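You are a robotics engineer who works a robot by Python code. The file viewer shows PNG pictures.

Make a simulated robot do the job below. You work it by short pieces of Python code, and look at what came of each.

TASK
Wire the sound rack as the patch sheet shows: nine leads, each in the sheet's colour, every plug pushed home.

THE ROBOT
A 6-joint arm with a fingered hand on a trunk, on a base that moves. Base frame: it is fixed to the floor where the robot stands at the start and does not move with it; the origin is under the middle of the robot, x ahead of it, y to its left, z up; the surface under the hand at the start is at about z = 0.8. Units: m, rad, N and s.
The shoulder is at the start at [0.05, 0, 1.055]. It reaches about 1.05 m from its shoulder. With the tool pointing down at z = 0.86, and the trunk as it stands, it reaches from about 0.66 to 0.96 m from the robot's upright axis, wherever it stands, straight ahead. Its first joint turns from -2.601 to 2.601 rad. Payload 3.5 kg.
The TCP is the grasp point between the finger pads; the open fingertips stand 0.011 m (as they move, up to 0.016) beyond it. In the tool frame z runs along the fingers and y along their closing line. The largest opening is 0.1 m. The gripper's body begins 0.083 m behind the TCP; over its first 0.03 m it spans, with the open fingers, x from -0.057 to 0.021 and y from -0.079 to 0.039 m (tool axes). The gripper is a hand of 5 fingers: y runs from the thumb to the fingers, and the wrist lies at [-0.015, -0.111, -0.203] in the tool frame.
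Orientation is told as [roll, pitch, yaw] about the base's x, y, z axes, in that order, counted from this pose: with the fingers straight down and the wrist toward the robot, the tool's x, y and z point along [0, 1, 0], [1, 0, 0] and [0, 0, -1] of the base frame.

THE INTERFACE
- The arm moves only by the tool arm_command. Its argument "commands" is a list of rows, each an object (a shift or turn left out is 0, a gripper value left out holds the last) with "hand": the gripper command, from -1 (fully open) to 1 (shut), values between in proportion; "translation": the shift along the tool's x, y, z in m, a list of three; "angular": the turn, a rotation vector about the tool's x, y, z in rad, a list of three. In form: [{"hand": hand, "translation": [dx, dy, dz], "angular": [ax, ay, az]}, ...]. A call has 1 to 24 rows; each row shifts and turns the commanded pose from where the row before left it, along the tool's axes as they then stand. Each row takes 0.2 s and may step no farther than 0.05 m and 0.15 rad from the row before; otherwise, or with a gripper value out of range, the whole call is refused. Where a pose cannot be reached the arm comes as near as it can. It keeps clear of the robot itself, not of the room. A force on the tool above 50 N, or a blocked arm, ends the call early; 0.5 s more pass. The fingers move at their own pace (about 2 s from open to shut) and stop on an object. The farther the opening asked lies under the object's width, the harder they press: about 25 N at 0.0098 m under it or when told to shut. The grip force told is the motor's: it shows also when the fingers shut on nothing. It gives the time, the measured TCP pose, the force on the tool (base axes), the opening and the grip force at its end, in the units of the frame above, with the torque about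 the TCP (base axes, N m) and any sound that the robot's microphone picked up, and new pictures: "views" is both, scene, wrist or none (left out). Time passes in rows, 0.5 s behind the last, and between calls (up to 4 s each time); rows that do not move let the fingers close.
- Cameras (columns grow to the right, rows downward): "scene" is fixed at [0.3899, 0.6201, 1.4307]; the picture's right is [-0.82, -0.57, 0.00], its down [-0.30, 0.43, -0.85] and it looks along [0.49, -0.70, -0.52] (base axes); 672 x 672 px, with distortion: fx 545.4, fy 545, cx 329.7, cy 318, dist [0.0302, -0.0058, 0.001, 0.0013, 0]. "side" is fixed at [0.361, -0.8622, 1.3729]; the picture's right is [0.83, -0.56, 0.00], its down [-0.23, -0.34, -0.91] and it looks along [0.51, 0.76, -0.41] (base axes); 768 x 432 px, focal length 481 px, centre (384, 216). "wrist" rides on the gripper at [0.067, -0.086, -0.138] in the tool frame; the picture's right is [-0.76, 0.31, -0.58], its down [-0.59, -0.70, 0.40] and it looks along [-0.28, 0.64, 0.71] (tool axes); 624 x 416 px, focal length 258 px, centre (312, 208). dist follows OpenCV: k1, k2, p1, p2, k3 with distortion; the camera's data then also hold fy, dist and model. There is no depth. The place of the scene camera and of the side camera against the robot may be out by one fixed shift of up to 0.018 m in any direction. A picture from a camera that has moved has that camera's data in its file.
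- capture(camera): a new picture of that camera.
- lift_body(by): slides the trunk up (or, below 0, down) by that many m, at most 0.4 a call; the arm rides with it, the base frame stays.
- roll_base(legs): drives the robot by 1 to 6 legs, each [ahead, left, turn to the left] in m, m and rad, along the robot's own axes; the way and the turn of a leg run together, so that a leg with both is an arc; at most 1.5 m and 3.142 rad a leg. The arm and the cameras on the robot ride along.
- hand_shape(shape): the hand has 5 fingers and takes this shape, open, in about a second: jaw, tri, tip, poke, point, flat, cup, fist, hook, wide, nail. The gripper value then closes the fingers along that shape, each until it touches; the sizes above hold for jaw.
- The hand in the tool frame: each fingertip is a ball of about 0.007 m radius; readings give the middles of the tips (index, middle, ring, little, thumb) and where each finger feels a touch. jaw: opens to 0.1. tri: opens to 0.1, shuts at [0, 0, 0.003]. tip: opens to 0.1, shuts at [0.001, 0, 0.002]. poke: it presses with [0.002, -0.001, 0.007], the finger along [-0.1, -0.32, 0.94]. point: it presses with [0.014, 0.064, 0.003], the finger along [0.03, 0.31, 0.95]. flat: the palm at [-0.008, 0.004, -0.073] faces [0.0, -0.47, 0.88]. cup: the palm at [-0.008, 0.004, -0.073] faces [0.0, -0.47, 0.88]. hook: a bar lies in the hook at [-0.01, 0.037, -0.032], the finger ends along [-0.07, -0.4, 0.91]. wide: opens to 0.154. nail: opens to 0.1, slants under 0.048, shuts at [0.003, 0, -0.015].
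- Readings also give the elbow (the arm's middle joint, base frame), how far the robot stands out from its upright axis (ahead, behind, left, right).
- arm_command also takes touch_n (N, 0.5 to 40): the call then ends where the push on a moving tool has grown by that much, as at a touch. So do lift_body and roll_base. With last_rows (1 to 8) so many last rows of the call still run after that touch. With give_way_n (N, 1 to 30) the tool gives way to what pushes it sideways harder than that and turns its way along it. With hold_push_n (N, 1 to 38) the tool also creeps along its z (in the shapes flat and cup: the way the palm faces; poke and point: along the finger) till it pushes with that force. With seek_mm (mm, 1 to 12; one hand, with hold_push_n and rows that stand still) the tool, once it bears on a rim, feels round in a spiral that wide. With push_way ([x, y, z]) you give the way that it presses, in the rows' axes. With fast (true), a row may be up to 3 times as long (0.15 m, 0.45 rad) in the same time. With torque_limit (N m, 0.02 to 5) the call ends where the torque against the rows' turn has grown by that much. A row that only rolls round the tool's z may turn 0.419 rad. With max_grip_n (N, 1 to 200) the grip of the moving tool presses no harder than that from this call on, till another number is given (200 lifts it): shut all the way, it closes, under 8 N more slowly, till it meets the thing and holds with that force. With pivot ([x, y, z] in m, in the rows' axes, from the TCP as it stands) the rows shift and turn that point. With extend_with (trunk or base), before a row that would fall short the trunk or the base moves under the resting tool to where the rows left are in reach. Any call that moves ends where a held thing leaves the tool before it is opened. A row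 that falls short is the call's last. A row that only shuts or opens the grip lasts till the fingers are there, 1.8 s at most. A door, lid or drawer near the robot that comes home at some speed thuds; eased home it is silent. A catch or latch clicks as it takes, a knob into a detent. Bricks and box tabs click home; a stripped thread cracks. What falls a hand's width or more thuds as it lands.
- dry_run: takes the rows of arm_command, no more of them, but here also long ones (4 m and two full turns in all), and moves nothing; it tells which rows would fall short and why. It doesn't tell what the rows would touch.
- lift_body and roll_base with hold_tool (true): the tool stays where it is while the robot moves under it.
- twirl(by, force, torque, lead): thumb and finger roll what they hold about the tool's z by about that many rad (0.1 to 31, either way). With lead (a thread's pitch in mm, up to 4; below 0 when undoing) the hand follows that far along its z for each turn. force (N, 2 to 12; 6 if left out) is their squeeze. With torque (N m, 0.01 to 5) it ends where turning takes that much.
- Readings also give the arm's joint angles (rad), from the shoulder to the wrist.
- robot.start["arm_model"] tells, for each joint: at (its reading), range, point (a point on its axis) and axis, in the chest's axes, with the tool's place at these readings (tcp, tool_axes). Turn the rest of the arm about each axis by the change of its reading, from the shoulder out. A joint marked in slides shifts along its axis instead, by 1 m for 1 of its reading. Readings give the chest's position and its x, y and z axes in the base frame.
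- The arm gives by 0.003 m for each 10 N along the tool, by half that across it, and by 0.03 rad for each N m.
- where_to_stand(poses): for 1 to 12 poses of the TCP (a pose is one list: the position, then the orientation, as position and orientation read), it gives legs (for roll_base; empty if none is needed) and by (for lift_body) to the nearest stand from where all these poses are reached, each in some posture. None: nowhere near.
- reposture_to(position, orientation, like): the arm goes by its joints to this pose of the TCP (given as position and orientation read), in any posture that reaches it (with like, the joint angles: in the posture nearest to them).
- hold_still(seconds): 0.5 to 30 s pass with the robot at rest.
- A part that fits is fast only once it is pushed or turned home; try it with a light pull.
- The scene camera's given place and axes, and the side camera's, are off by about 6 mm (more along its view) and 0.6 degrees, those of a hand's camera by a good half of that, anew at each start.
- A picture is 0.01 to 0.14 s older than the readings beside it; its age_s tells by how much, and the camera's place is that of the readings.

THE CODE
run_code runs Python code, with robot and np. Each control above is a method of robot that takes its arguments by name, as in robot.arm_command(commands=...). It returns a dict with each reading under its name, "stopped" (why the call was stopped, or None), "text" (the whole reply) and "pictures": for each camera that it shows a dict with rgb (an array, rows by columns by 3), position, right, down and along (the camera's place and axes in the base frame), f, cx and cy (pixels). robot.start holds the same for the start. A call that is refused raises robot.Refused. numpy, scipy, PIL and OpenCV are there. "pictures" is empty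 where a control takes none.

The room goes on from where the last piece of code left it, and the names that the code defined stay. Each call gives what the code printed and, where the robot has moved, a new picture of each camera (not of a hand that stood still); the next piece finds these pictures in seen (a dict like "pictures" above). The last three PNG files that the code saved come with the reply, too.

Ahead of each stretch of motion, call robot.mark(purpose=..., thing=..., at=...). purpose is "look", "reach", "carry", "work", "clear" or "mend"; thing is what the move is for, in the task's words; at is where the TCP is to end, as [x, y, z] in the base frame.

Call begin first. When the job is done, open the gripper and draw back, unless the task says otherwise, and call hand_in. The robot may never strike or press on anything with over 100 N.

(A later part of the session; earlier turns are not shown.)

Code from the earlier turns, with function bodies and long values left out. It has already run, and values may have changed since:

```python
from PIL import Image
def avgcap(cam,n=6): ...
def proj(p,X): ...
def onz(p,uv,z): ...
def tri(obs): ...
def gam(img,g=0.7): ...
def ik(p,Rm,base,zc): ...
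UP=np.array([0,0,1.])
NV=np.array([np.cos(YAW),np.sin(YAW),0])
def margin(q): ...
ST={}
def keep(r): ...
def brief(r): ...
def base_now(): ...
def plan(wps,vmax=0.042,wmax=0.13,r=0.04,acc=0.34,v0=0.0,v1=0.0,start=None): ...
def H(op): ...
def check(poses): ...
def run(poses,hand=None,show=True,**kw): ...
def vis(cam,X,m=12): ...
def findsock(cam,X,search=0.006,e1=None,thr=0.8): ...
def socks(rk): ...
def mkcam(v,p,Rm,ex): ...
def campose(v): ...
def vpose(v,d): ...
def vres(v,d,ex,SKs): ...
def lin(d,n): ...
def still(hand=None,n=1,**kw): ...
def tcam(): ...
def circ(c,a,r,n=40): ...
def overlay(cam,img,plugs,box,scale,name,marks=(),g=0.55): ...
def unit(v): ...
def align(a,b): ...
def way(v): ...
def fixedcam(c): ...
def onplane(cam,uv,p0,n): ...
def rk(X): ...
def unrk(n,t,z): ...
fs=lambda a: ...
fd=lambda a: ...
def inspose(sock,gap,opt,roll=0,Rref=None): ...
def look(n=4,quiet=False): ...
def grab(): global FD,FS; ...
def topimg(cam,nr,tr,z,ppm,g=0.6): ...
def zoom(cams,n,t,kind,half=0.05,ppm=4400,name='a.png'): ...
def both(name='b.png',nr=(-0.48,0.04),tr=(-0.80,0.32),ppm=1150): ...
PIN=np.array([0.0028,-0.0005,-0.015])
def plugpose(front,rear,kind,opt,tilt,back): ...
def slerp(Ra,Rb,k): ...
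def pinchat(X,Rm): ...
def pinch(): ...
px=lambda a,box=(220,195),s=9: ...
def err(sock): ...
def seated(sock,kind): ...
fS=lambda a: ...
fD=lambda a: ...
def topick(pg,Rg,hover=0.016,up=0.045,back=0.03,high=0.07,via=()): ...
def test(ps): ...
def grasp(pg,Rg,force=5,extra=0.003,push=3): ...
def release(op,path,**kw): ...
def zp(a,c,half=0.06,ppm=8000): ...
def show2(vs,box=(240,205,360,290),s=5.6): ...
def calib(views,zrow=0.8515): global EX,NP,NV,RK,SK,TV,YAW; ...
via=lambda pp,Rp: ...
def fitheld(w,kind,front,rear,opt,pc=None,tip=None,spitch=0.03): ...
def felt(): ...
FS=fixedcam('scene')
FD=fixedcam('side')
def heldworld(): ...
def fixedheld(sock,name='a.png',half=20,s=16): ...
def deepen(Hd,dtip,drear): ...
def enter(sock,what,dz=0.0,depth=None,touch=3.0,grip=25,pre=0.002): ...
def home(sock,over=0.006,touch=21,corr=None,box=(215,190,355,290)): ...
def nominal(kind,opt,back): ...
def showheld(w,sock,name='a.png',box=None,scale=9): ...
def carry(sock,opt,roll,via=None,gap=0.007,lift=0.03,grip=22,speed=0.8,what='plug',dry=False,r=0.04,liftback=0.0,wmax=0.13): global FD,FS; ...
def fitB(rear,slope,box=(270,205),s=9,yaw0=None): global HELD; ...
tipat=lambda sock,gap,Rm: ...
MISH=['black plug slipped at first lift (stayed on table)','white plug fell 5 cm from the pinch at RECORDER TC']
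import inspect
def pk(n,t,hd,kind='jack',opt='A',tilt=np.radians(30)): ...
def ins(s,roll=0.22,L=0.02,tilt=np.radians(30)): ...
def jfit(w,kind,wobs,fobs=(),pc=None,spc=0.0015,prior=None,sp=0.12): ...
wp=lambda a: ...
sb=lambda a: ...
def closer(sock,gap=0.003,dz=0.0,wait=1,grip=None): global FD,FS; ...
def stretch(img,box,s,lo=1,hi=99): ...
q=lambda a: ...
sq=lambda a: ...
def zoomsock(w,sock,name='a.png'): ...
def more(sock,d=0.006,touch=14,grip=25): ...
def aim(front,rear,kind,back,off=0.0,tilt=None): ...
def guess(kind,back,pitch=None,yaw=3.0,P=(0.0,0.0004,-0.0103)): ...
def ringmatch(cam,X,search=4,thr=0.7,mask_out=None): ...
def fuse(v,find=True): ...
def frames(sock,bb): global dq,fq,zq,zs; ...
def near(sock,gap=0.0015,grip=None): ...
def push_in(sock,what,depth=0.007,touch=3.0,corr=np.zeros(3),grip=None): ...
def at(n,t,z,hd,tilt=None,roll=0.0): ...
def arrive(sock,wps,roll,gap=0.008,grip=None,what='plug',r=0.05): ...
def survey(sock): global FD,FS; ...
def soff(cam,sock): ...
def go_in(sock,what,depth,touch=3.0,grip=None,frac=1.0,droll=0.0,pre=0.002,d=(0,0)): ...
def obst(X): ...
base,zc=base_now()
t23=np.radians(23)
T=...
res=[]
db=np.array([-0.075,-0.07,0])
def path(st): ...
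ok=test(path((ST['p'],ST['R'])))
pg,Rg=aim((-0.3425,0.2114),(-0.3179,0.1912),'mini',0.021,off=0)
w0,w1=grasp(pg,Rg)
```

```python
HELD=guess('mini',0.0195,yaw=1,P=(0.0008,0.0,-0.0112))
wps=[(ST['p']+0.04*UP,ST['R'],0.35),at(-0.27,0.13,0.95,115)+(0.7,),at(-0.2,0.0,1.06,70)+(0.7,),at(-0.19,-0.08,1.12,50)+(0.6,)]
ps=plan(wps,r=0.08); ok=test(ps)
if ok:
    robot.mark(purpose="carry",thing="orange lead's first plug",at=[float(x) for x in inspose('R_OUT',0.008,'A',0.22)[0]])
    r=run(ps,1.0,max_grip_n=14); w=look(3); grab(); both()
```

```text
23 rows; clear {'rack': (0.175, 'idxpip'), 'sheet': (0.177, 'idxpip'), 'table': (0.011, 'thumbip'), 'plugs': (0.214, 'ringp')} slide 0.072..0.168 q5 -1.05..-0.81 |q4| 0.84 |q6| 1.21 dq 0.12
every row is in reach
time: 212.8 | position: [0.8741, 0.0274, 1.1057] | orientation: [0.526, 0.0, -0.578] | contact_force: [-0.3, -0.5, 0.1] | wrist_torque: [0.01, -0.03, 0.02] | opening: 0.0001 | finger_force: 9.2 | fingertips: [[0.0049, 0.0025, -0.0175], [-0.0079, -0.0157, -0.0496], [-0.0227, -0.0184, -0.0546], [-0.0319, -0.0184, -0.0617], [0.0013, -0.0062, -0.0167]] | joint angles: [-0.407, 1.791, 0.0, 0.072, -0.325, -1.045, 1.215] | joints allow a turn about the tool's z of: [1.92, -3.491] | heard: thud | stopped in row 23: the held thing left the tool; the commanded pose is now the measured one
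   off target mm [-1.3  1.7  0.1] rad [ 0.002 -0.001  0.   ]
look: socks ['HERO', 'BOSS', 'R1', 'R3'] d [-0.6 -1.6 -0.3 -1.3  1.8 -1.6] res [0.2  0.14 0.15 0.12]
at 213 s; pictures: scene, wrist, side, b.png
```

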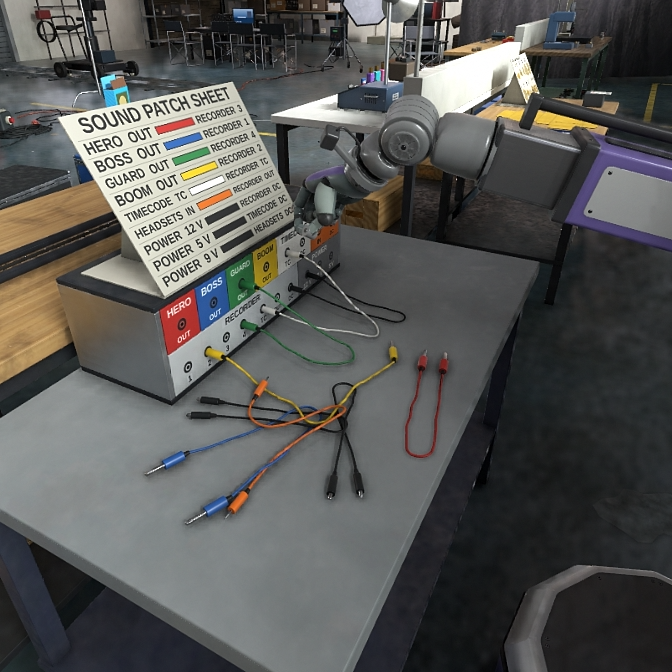

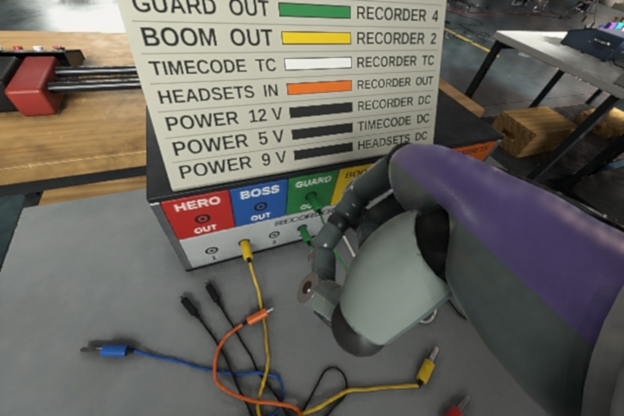

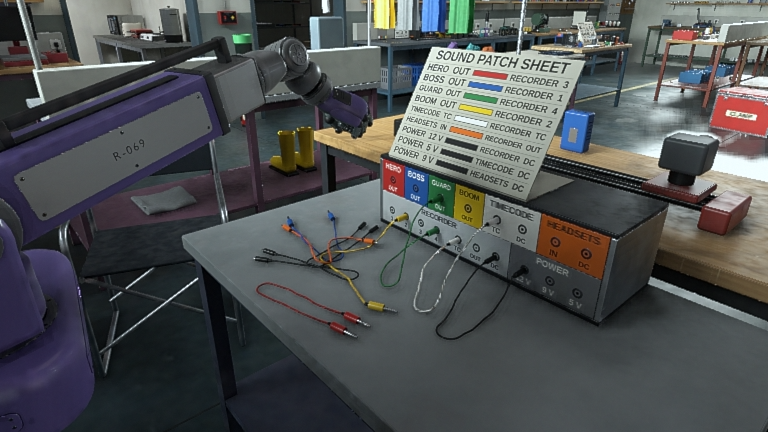

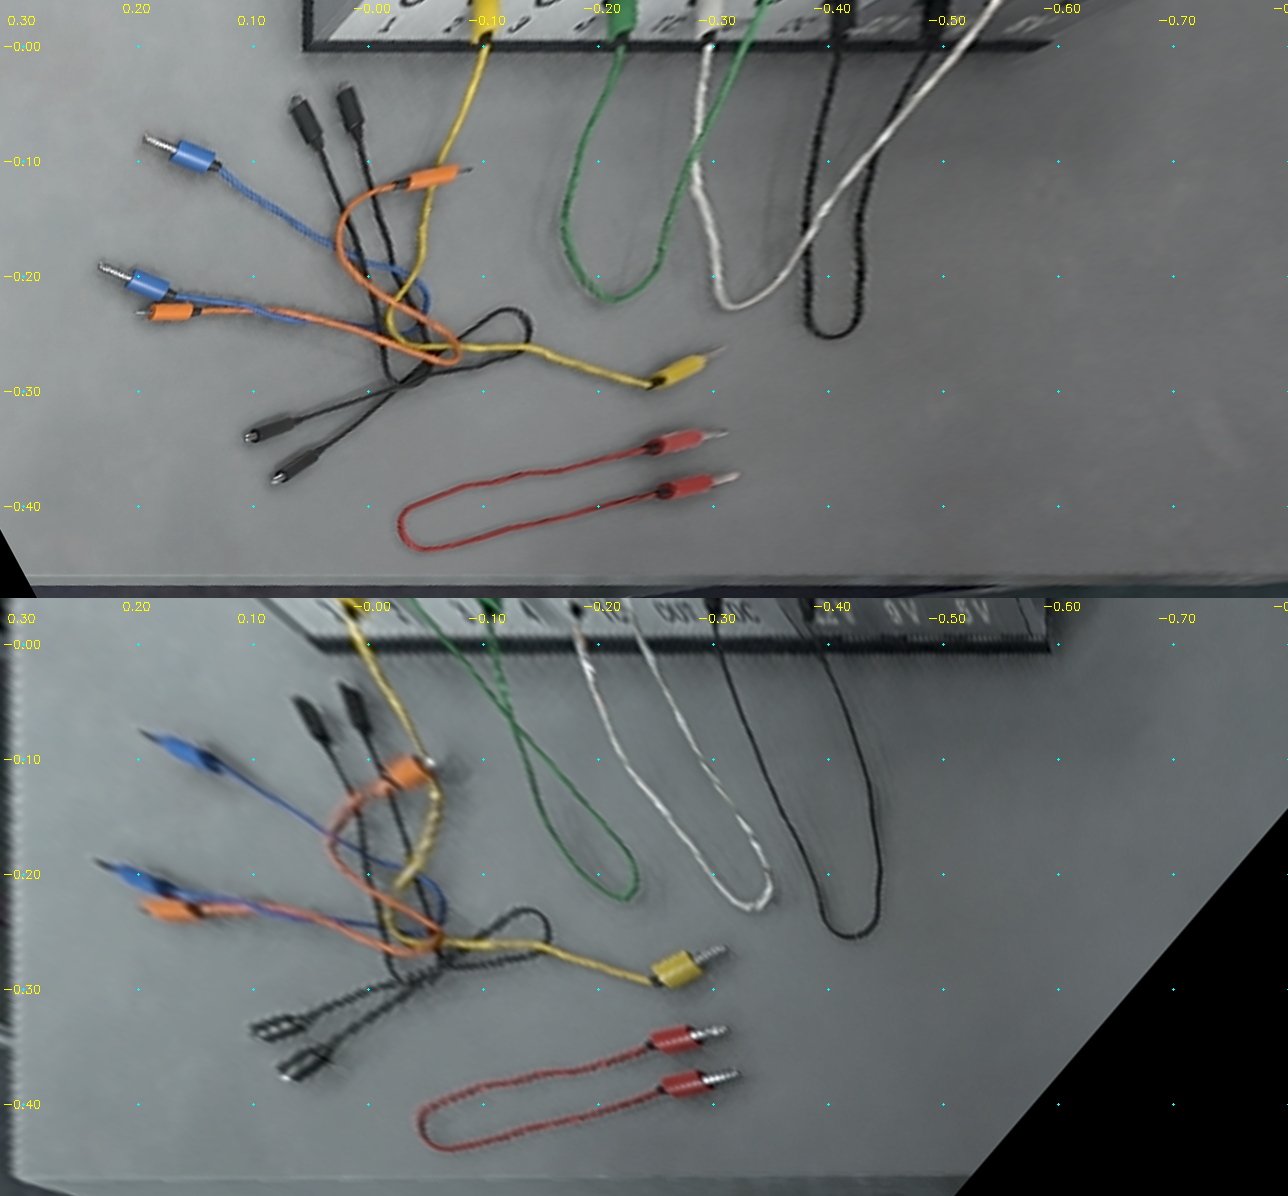

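```python
MISH.append('orange plug slipped out of the pinch ~30 cm up while its cord was drawn from under the blue one; it fell on the table (thud); blue lead shifted a few cm')
w=look(16,True); FS['rgb']=avgcap('scene',24)['rgb']; FD['rgb']=avgcap('side',12)['rgb']
Image.fromarray(gam(FS['rgb'],0.8)).crop((140,350,380,530)).resize((1560,1170),Image.LANCZOS).save('a.png')
Image.fromarray(gam(w['rgb'],0.7)).crop((70,230,400,416)).resize((1650,930),Image.LANCZOS).save('b.png')
Image.fromarray(gam(FD['rgb'],0.7)).crop((240,200,420,300)).resize((1620,900),Image.LANCZOS).save('c.png')
```

```text
at 213 s; pictures: a.png, b.png, c.png
```

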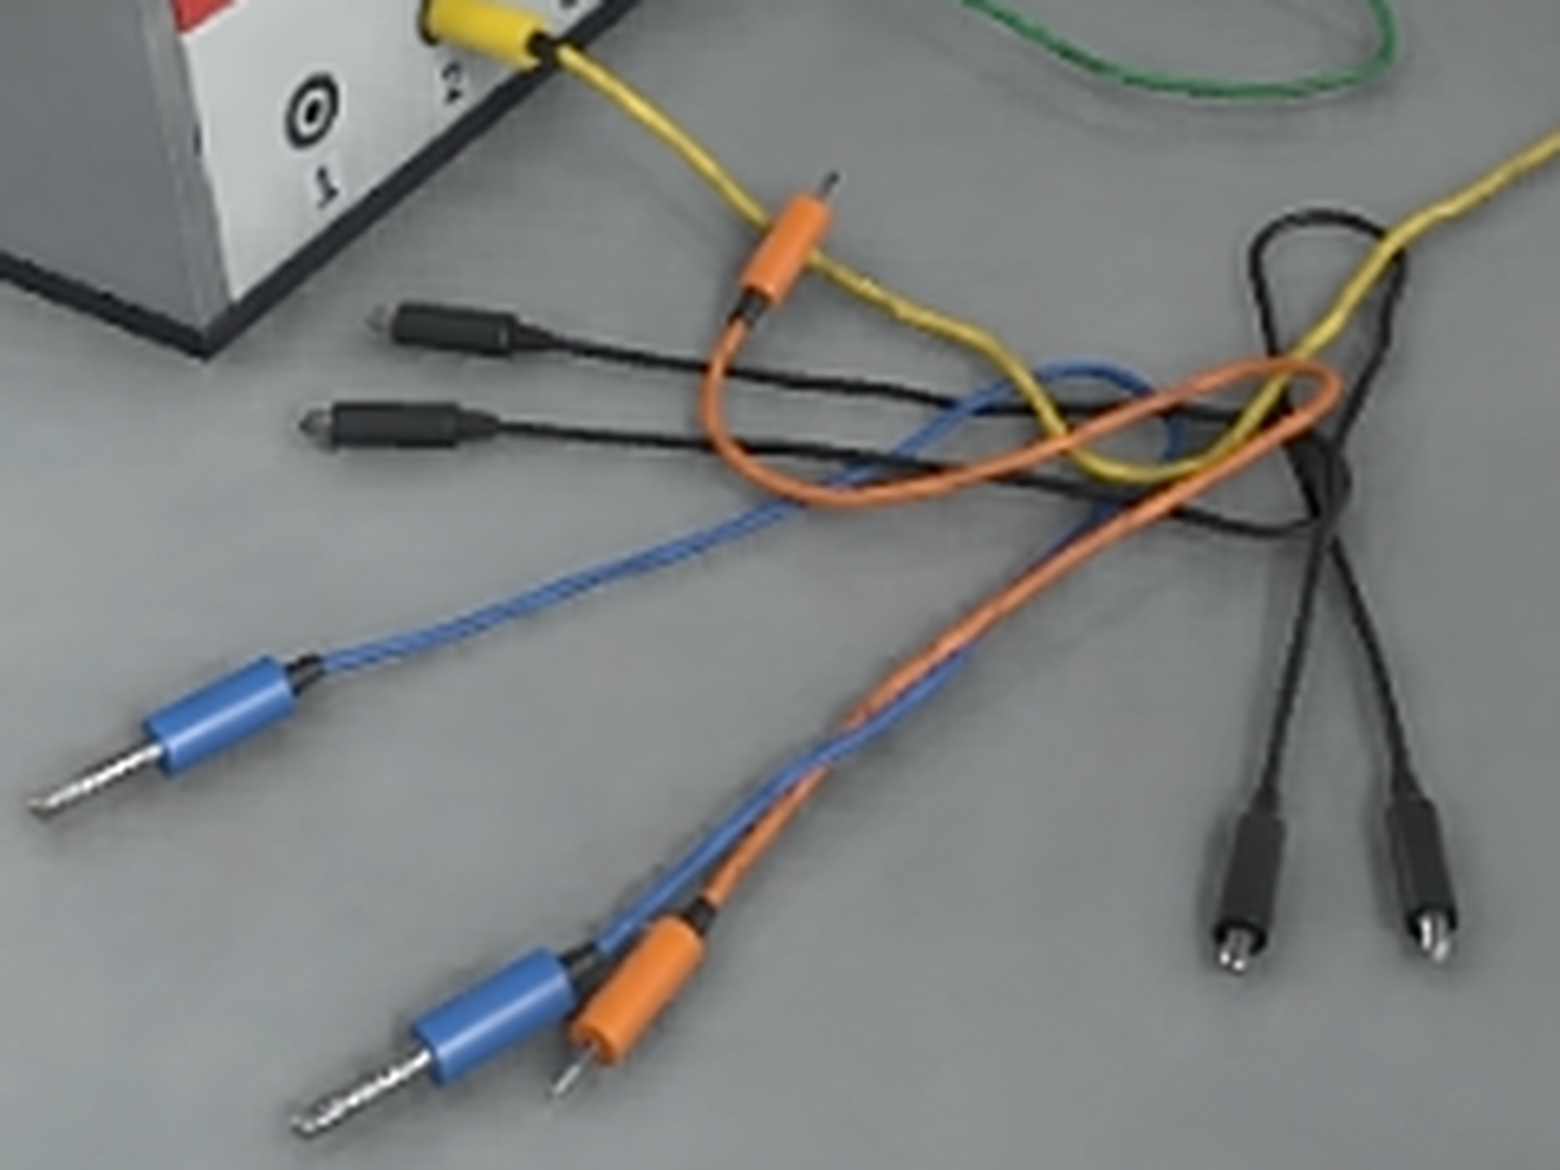

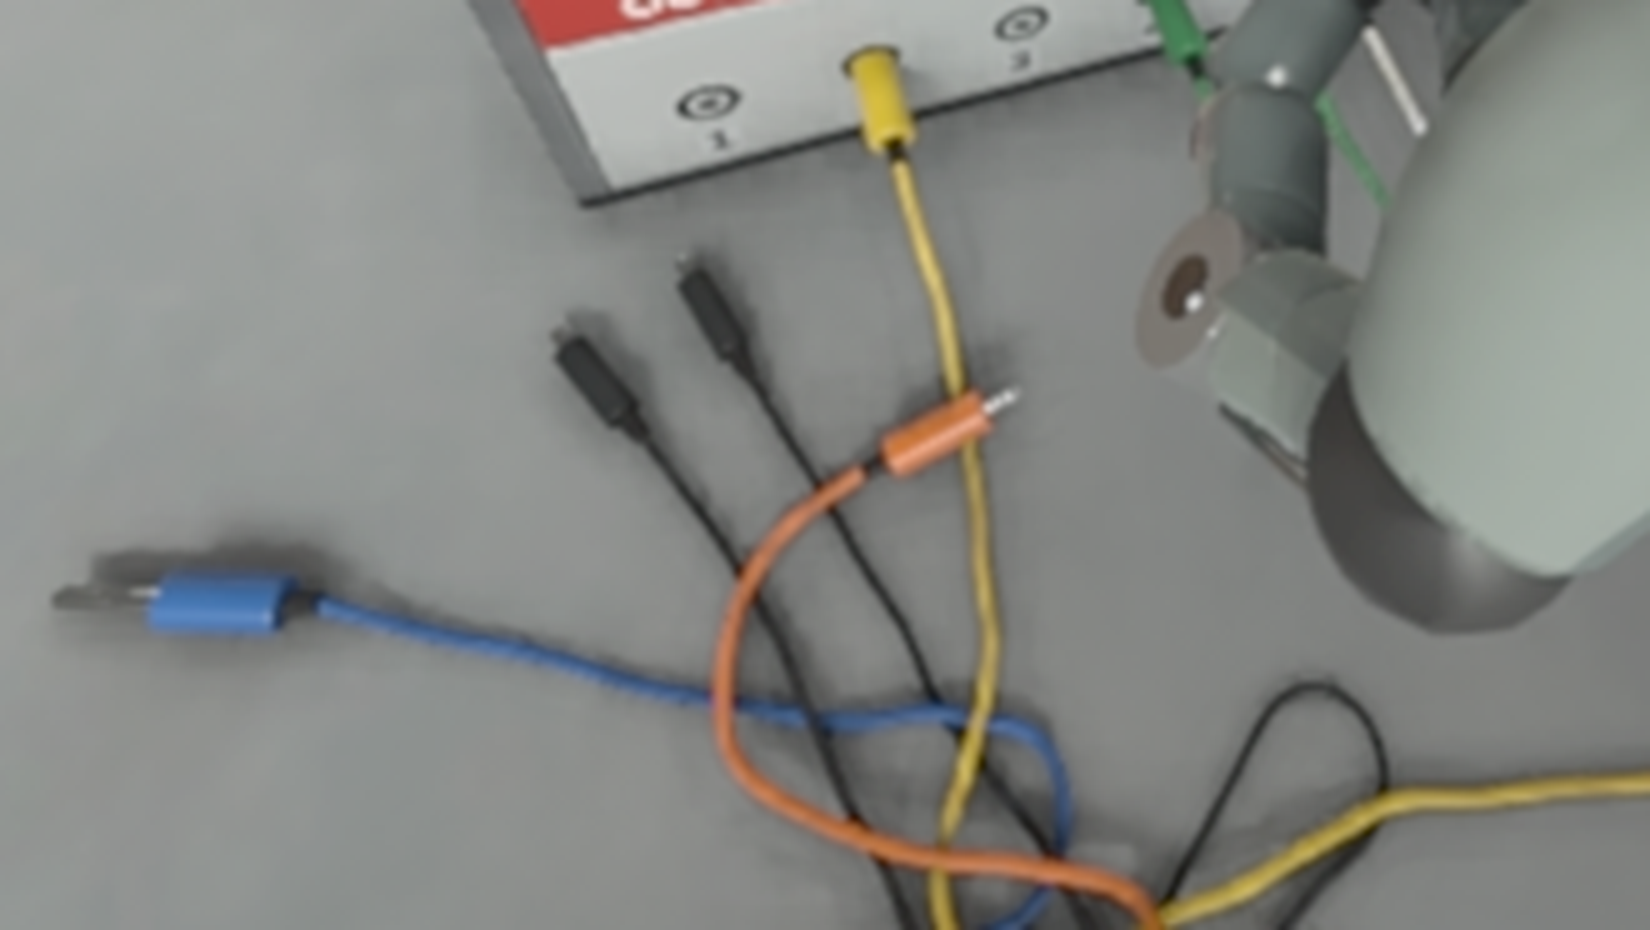

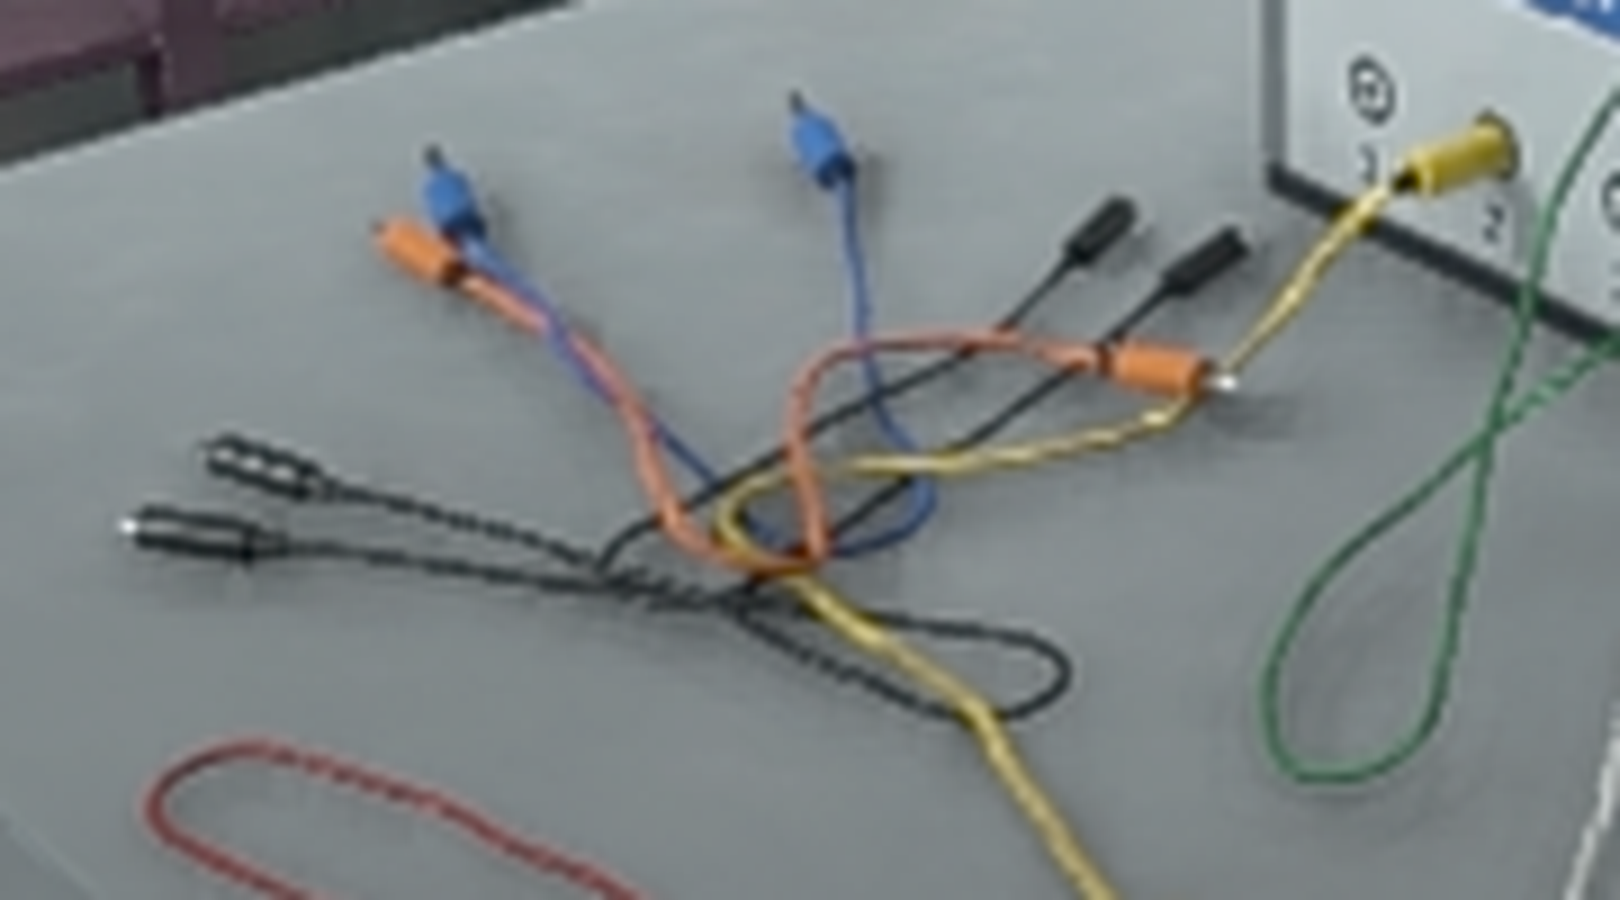

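```python
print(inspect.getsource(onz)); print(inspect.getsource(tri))
def ray(c,uv):
    A=onz(c,uv,0.80); A=np.array(A).reshape(-1)[:3]; return c['position'],unit(A-c['position'])
def match(c1,pts1,c2,poly2):
    """for each point of view 1, the height at which it falls on the polyline of view 2"""
    poly2=np.array(poly2,float); P=np.vstack([np.linspace(a,b,30) for a,b in zip(poly2[:-1],poly2[1:])]); out=[]
    for uv in pts1:
        zs_=np.arange(0.800,0.86,0.0005); X=np.array([np.array(onz(c1,uv,z)).reshape(-1)[:3] for z in zs_]); U=proj(c2,X)
        d=np.linalg.norm(U[:,None]-P[None],axis=2).min(1); k=d.argmin(); out.append(np.r_[rk(X[k]),d[k]])
    return np.array(out)
sa=lambda a:px(a,(140,350),6.5); sc=lambda a:px(a,(240,200),9)
leg2=[(750,310),(715,370),(712,440),(770,487),(860,497),(960,478),(1060,440),(1160,398),(1250,367),(1310,363),(1337,385)]
leg1=[(1310,420),(1230,465),(1130,525),(1030,590),(930,665),(860,720),(790,800),(720,890)]
s2=[(1100,360),(1020,343),(930,337),(850,348),(805,385),(795,440),(808,500),(822,555),(790,570),(740,563)]
s1=[(822,555),(790,570),(740,563),(685,535),(655,480),(635,420),(595,360),(540,320),(470,285)]
print(match(FS,[sa(a) for a in leg2],FD,[sc(a) for a in s2]).round(4)); print(match(FS,[sa(a) for a in leg1],FD,[sc(a) for a in s1]).round(4))
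print('blue'); print(match(FS,[sa(a) for a in [(620,935),(760,800),(850,738),(950,665),(1080,525)]],FD,[sc(a) for a in [(480,245),(540,310),(590,380),(660,430),(715,480),(770,535)]]).round(4))
print('yellow'); print(match(FS,[sa(a) for a in [(900,305),(1000,360),(1060,435),(1130,475),(1220,445),(1290,370),(1400,245)]],FD,[sc(a) for a in [(1190,405),(1100,440),(980,462),(860,465),(760,480),(725,515),(745,550),(800,585),(900,660),(980,710),(1050,830)]]).round(4))
```

```text
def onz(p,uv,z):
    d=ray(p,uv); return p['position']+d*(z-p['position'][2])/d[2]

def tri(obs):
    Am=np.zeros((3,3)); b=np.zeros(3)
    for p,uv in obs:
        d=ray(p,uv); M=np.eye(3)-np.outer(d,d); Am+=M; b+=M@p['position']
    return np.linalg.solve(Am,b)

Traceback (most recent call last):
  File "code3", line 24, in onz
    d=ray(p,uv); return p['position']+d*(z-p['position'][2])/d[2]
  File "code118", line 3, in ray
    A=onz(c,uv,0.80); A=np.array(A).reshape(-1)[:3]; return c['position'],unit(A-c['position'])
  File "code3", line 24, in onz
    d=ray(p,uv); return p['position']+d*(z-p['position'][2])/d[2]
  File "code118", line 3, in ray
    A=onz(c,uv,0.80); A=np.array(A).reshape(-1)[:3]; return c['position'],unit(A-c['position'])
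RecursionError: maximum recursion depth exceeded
at 213 s; pictures: none, as the robot has not moved
```

```python
import linecache
L=linecache.getlines('code3'); i0=[i for i,l in enumerate(L) if l.startswith('def ray')][0]; i1=i0+1
while i1<len(L) and L[i1].startswith(' '): i1+=1
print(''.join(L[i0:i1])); exec(''.join(L[i0:i1]),globals())
print(match(FS,[sa(a) for a in leg2],FD,[sc(a) for a in s2]).round(4)); print(match(FS,[sa(a) for a in leg1],FD,[sc(a) for a in s1]).round(4))
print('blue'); print(match(FS,[sa(a) for a in [(620,935),(760,800),(850,738),(950,665),(1080,525)]],FD,[sc(a) for a in [(480,245),(540,310),(590,380),(660,430),(715,480),(770,535)]]).round(4))
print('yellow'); print(match(FS,[sa(a) for a in [(900,305),(1000,360),(1060,435),(1130,475),(1220,445),(1290,370),(1400,245)]],FD,[sc(a) for a in [(1190,405),(1100,440),(980,462),(860,465),(760,480),(725,515),(745,550),(800,585),(900,660),(980,710),(1050,830)]]).round(4))
```

```text
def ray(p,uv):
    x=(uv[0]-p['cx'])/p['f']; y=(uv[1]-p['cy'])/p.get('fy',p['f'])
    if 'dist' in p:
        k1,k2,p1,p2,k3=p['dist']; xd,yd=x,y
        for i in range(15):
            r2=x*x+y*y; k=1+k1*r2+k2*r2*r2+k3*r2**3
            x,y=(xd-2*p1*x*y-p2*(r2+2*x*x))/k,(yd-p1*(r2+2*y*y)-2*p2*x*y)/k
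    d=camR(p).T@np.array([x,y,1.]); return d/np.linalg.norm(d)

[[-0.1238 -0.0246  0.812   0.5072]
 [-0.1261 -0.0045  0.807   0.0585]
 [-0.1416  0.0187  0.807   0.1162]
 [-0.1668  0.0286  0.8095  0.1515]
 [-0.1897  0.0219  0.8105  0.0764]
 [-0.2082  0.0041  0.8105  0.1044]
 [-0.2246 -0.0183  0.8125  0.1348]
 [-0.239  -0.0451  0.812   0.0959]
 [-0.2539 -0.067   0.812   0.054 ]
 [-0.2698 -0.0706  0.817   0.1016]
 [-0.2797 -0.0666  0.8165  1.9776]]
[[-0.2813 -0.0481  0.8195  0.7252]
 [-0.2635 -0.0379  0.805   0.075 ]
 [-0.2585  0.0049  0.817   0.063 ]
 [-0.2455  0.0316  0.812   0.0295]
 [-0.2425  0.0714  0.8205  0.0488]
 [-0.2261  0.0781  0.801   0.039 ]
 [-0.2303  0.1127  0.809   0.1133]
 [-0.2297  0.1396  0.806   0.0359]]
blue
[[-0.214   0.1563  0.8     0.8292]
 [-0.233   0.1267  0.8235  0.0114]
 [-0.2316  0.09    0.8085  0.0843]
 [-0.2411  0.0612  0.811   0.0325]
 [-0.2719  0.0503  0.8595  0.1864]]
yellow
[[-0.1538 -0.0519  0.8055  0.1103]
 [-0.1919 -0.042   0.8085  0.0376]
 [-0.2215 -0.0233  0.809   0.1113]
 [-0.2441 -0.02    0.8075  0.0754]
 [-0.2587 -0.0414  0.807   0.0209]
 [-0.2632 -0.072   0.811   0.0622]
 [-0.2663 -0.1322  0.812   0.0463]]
at 213 s; pictures: none, as the robot has not moved
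```

```python
wb=lambda a:px(a,(70,230),5); cw=w['cam']
for nm,a,b,c in [('tip',(836,175),(1019,394),(1238,385)),('front',(815,205),(984,411),(1205,378)),('rear',(758,292),(888,458),(1112,362)),('boot',(740,322),(862,471),(1090,358))]:
    print(nm,rk(tri([(FS,sa(a)),(cw,wb(b)),(FD,sc(c))])).round(4),rk(tri([(FS,sa(a)),(cw,wb(b))])).round(4),rk(tri([(cw,wb(b)),(FD,sc(c))])).round(4))
# reference: plugs that lie flat
for nm,a,b,c in [('A2',(400,425),(595,380),(1100,232)),('A1',(455,330),(712,312),(1205,262)),('b1',(222,716),(218,604),(820,148))]:
    print(nm,rk(tri([(FS,sa(a)),(cw,wb(b)),(FD,sc(c))])).round(4))
Image.fromarray(topimg(cw|{'rgb':w['rgb']},(-0.19,-0.05),(-0.12,0.04),0.808,6000)).save('a.png')
```

```text
tip [-0.1177 -0.0757  0.8207] [-0.1189 -0.0745  0.8223] [-0.1172 -0.0752  0.82  ]
front [-0.1189 -0.0635  0.8187] [-0.1197 -0.0627  0.8201] [-0.1185 -0.063   0.818 ]
rear [-0.1228 -0.0303  0.8131] [-0.1216 -0.031   0.8128] [-0.1228 -0.0301  0.8126]
boot [-0.1232 -0.0211  0.8104] [-0.1214 -0.0225  0.8085] [-0.1236 -0.0215  0.8109]
A2 [-0.0647  0.0513  0.8062]
A1 [-0.0535  0.0139  0.8062]
b1 [-0.0968  0.1533  0.809 ]
at 213 s; pictures: a.png
```

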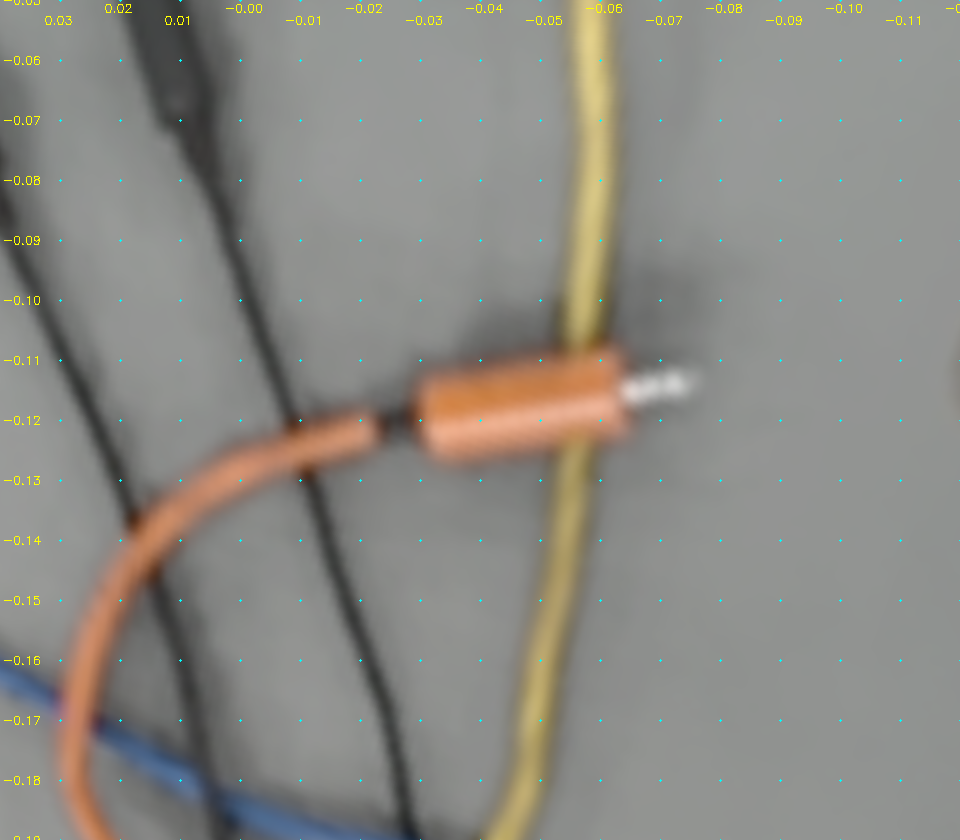

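```python
pg,Rg=at(-0.1214,-0.0405,0.8115,95,tilt=-4)
ps=plan([(pg+0.07*UP,Rg),(pg+0.02*UP,Rg,0.6)],r=0.04); ok=test(ps+[(pg,Rg)])
if ok:
    robot.mark(purpose="mend",thing="orange lead's fallen plug",at=[float(x) for x in pg])
    r=run(ps,H(0.022)); w=look(6); print(rk(pinch()))
    c_=(-0.12,-0.04); Image.fromarray(topimg(w['cam']|{'rgb':w['rgb']},(-0.18,-0.06),(-0.10,0.02),0.8145,8000)).save('a.png'); grab(); both()
```

```text
13 rows; clear {'rack': (0.067, 'idxpip'), 'sheet': (0.095, 'idxpip'), 'table': (0.006, 'thumbip'), 'plugs': (0.023, 'idxpip')} slide 0.076..0.199 q5 -1.04..-0.73 |q4| 0.32 |q6| 1.18 dq 0.12
every row is in reach
time: 216.5 | position: [0.9366, 0.0701, 0.8191] | orientation: [-0.073, -0.002, 0.208] | contact_force: [0.0, -0.4, 0.8] | wrist_torque: [0.02, 0.0, -0.01] | opening: 0.0222 | finger_force: 0.2 | fingertips: [[0.0032, 0.0194, -0.0146], [-0.0082, -0.0118, -0.0338], [-0.0235, -0.0163, -0.0401], [-0.033, -0.0157, -0.0484], [0.0031, -0.0189, -0.0164]] | joint angles: [-0.419, 1.375, 0.0, 0.195, -0.262, -0.763, 0.316] | joints allow a turn about the tool's z of: [1.571, -1.745]
   off target mm [-0.2  4.6  2.4] rad [-0.003 -0.003  0.001]
look: socks ['R1'] d [-0.  -0.8 -0.8 -0.4 -0.  -0.7] res [0.03]
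[-0.1213 -0.0367  0.833 ]
at 216 s; pictures: scene, wrist, side, a.png, b.png
```

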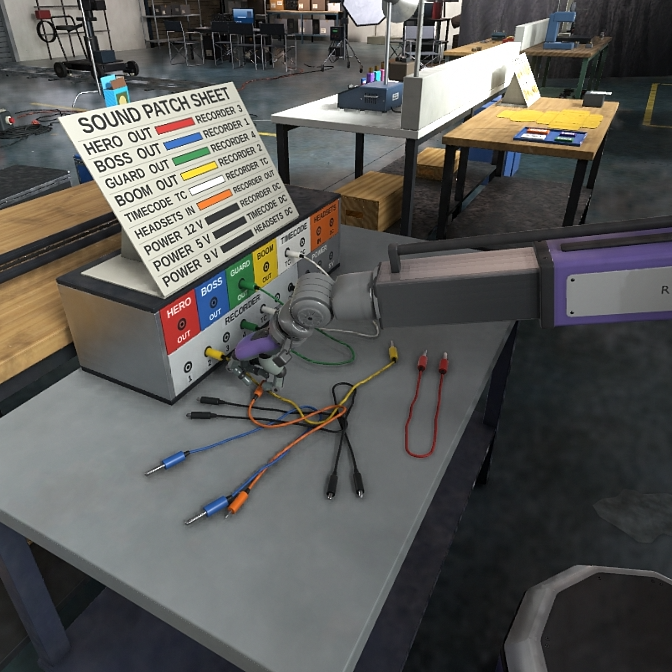

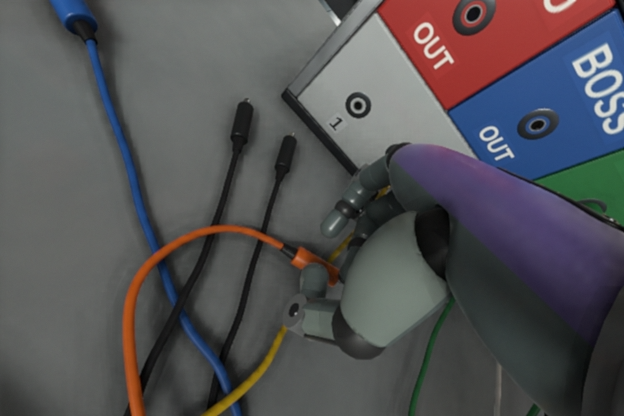

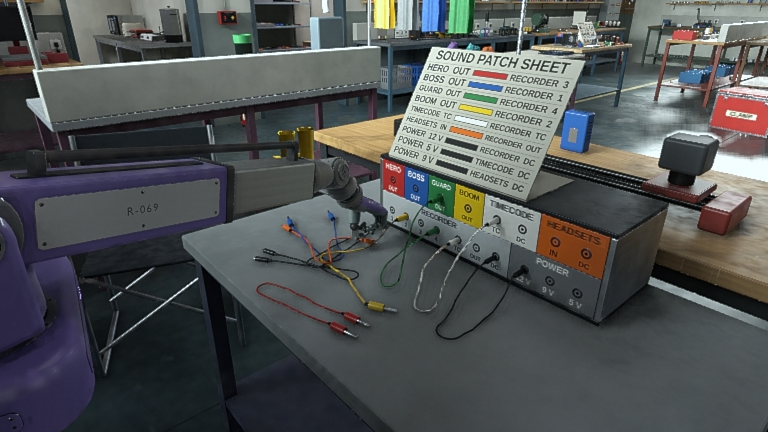

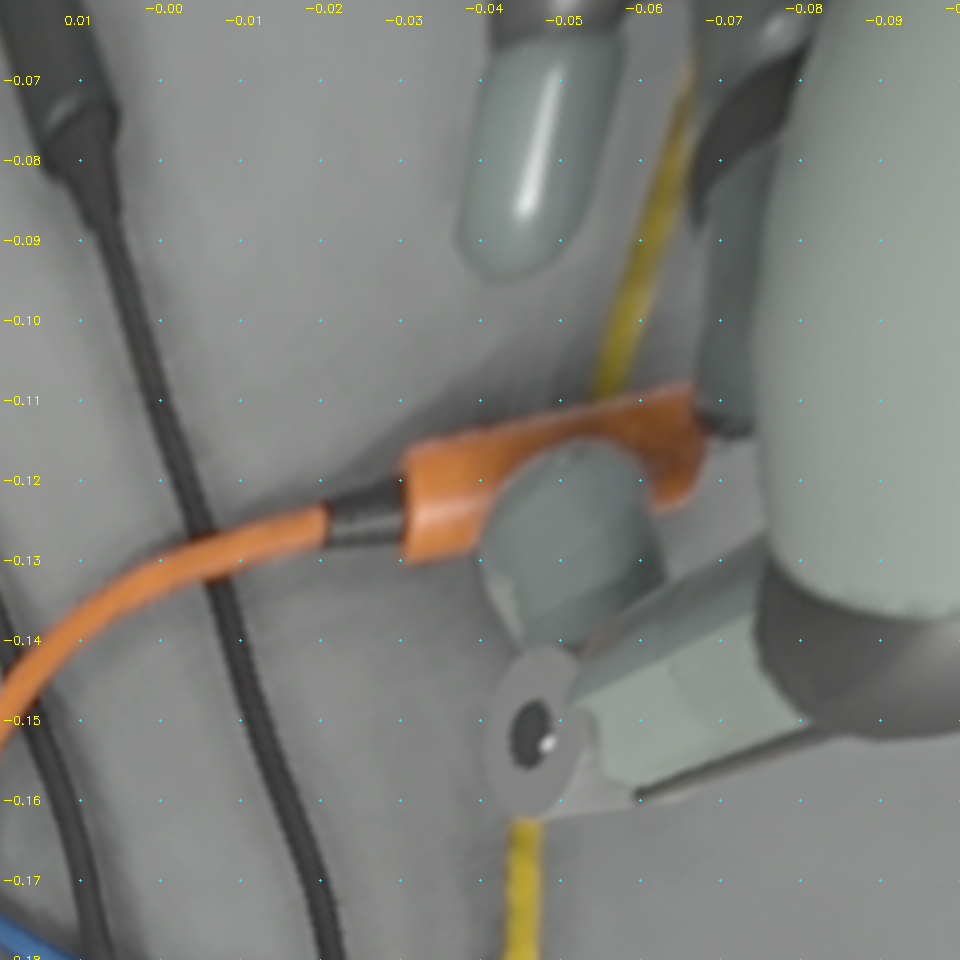

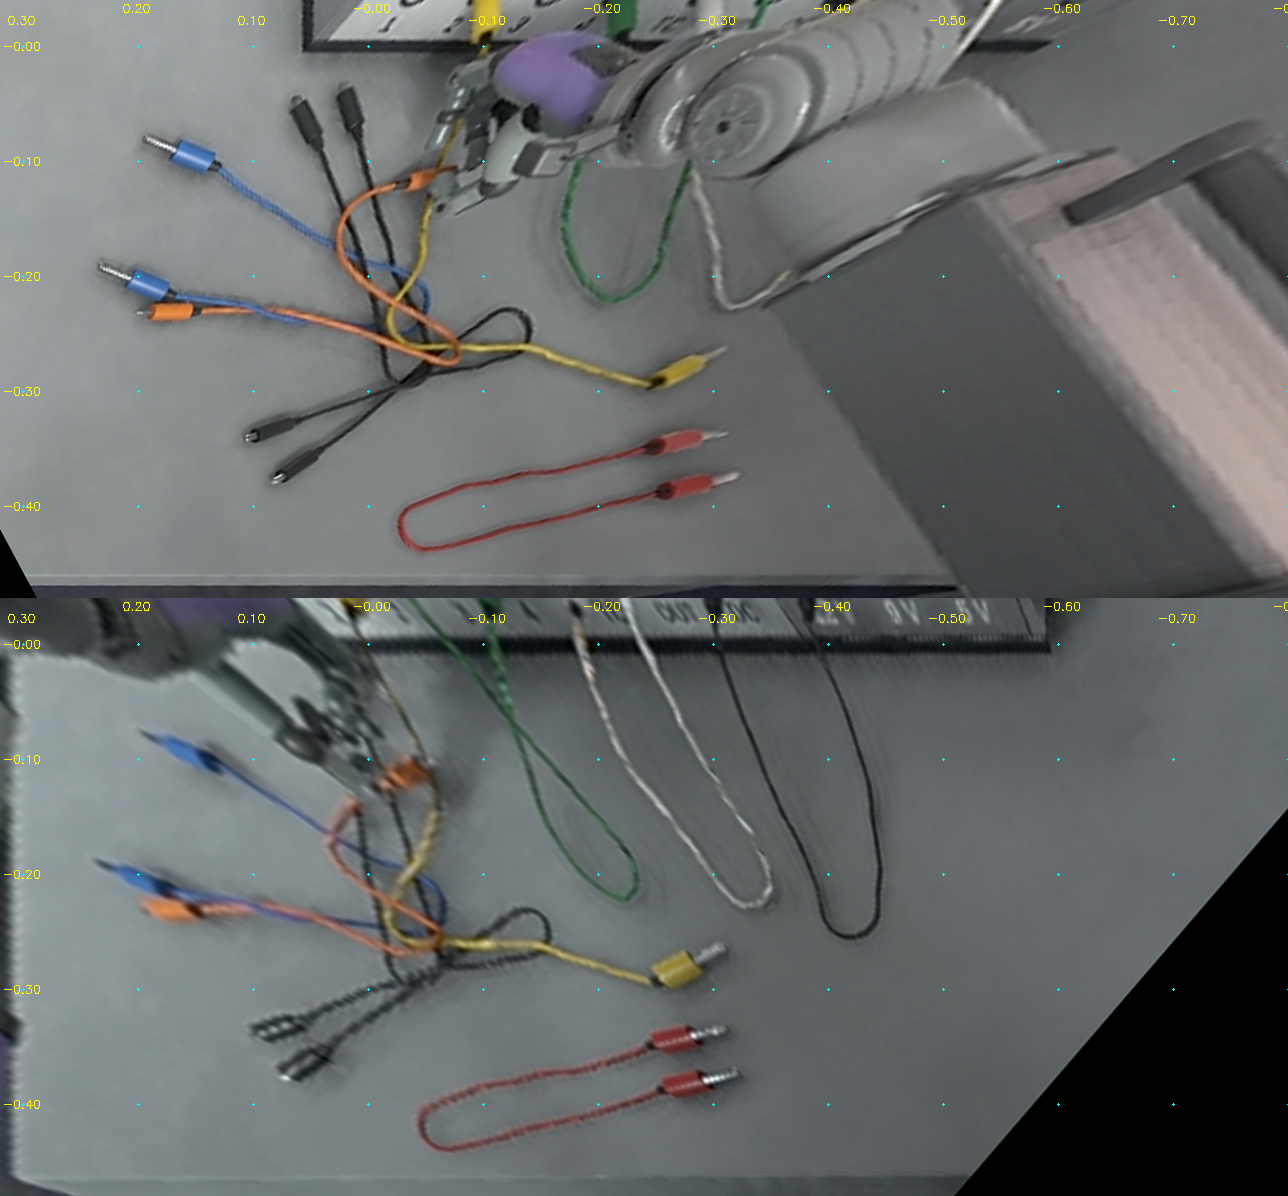

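```python
pg,Rg=at(-0.1212,-0.042,0.811,97,tilt=-4); d=pg-ST['p']
ps=[(ST['p']+np.r_[d[:2]*min(1,k*2),d[2]*k],slerp(ST['R'],Rg,min(1,2*k))) for k in (0.2,0.4,0.6,0.8,1.0)]
r=run(ps,touch_n=2.5); w0=look(3,True); print(rk(pinch()))
r=still(1.0,2,max_grip_n=5); w1=look(3,True); print(rk(pinch()))
Image.fromarray(np.hstack([np.array(Image.fromarray(gam(v['rgb'],0.6)).crop((260,205,370,295)).resize((770,630),Image.BICUBIC)) for v in (w0,w1)])).save('a.png')
```

```text
time: 218.1 | position: [0.9365, 0.0633, 0.7965] | orientation: [-0.069, 0.005, 0.243] | contact_force: [0.0, -0.2, 0.3] | wrist_torque: [-0.03, 0.0, 0.03] | opening: 0.0222 | finger_force: 0.1 | fingertips: [[0.0032, 0.0194, -0.0146], [-0.0075, -0.0119, -0.0323], [-0.0235, -0.0163, -0.0401], [-0.033, -0.0157, -0.0484], [0.0031, -0.0189, -0.0164]] | joint angles: [-0.401, 1.342, 0.0, 0.197, -0.223, -0.723, 0.253] | joints allow a turn about the tool's z of: [1.745, -1.745]
   off target mm [-0.8 -0.8  0.3] rad [-0.     0.005  0.001]
[-0.1221 -0.0437  0.8105]
time: 219.8 | position: [0.9366, 0.0633, 0.7966] | orientation: [-0.069, 0.005, 0.243] | contact_force: [0.2, 0.2, 0.1] | mean force: [0.19, 0.15, 0.66] | wrist_torque: [0.03, 0.01, -0.02] | opening: 0.0069 | finger_force: 5.2 | fingertips: [[0.0044, 0.011, -0.0154], [-0.0076, -0.0152, -0.0412], [-0.0227, -0.0189, -0.0474], [-0.0303, -0.0181, -0.0565], [0.0024, -0.0124, -0.0152]] | touch: [[0.0046, 0.0058, -0.0148], -, -, -, [0.0023, -0.0067, -0.0158]] | joint angles: [-0.401, 1.342, 0.0, 0.197, -0.223, -0.723, 0.253] | joints allow a turn about the tool's z of: [1.745, -1.745]
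[-0.122  -0.0435  0.8103]
at 220 s; pictures: scene, wrist, side, a.png
```

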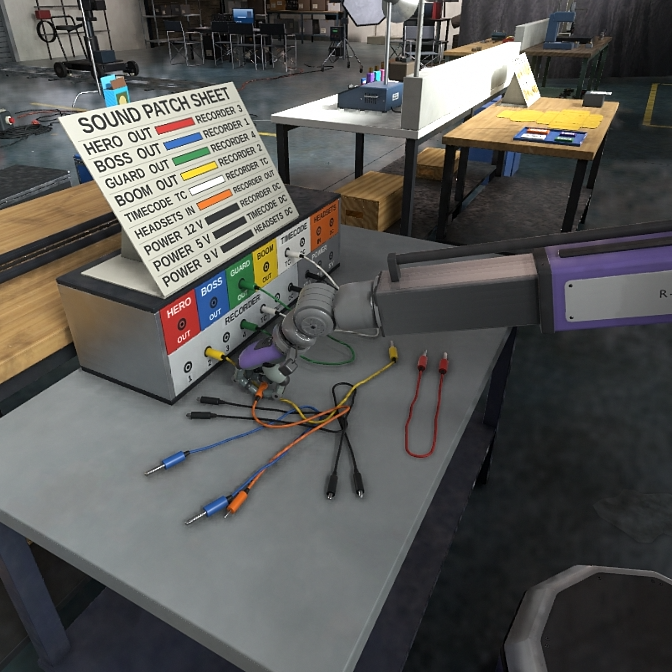

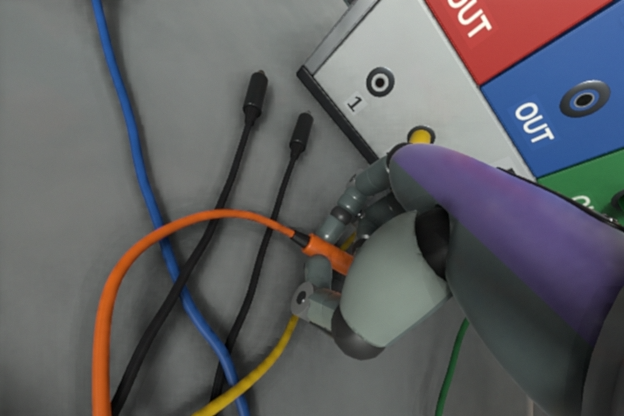

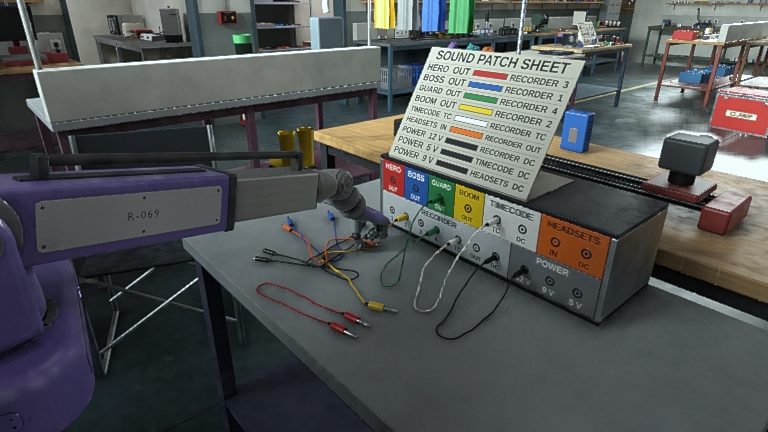

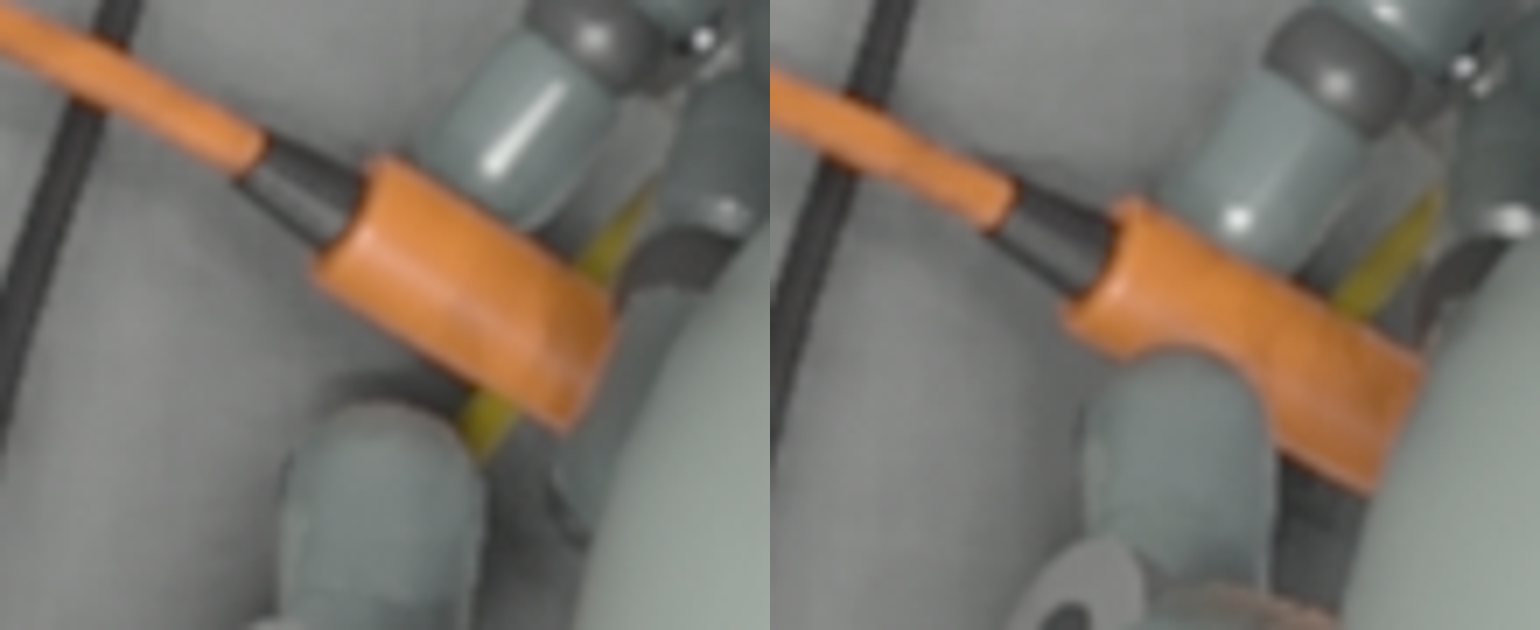

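```python
robot.mark(purpose="mend",thing="orange lead, drawn out of the heap",at=[float(x) for x in at(-0.33,-0.8,0.812,110,tilt=-4)[0]])
ps=plan([(ST['p']+0.03*UP,ST['R'],0.35),at(-0.2,-0.10,0.875,92,tilt=-4)+(0.6,),at(-0.26,-0.19,0.89,85,tilt=-4)+(0.6,)],r=0.05); Q=check(ps)
assert Q[:,3].min()>0.004
r=run(ps,1.0,max_grip_n=22); w=look(3,True); grab(); both()
Image.fromarray(np.hstack([np.array(Image.fromarray(gam(v['rgb'],0.6)).crop((260,205,370,295)).resize((770,630),Image.BICUBIC)) for v in (w1,w)])).save('a.png')
```

```text
12 rows; clear {'rack': (0.068, 'idxpip'), 'sheet': (0.134, 'litk'), 'table': (0.014, 'thumbip'), 'plugs': (0.023, 'idxpip')} slide 0.024..0.196 q5 -0.81..-0.74 |q4| 0.25 |q6| 0.30 dq 0.03
time: 222.9 | position: [0.8181, -0.0982, 0.8748] | orientation: [-0.066, 0.0, 0.032] | contact_force: [0.1, -0.2, -0.3] | wrist_torque: [0.0, -0.02, 0.01] | opening: 0.0046 | finger_force: 21.9 | fingertips: [[0.0043, 0.0089, -0.0156], [-0.0084, -0.015, -0.0486], [-0.0231, -0.02, -0.0536], [-0.0318, -0.0177, -0.0616], [0.0014, -0.0115, -0.0146]] | touch: [[0.004, 0.0048, -0.0153], -, -, -, [0.0025, -0.0066, -0.0152]] | joint angles: [-0.239, 1.419, 0.0, 0.024, -0.241, -0.805, 0.295] | joints allow a turn about the tool's z of: [2.269, -2.618]
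   off target mm [ 1.6  1.4 -0.4] rad [ 0.004  0.    -0.001]
at 223 s; pictures: scene, wrist, side, b.png, a.png
```

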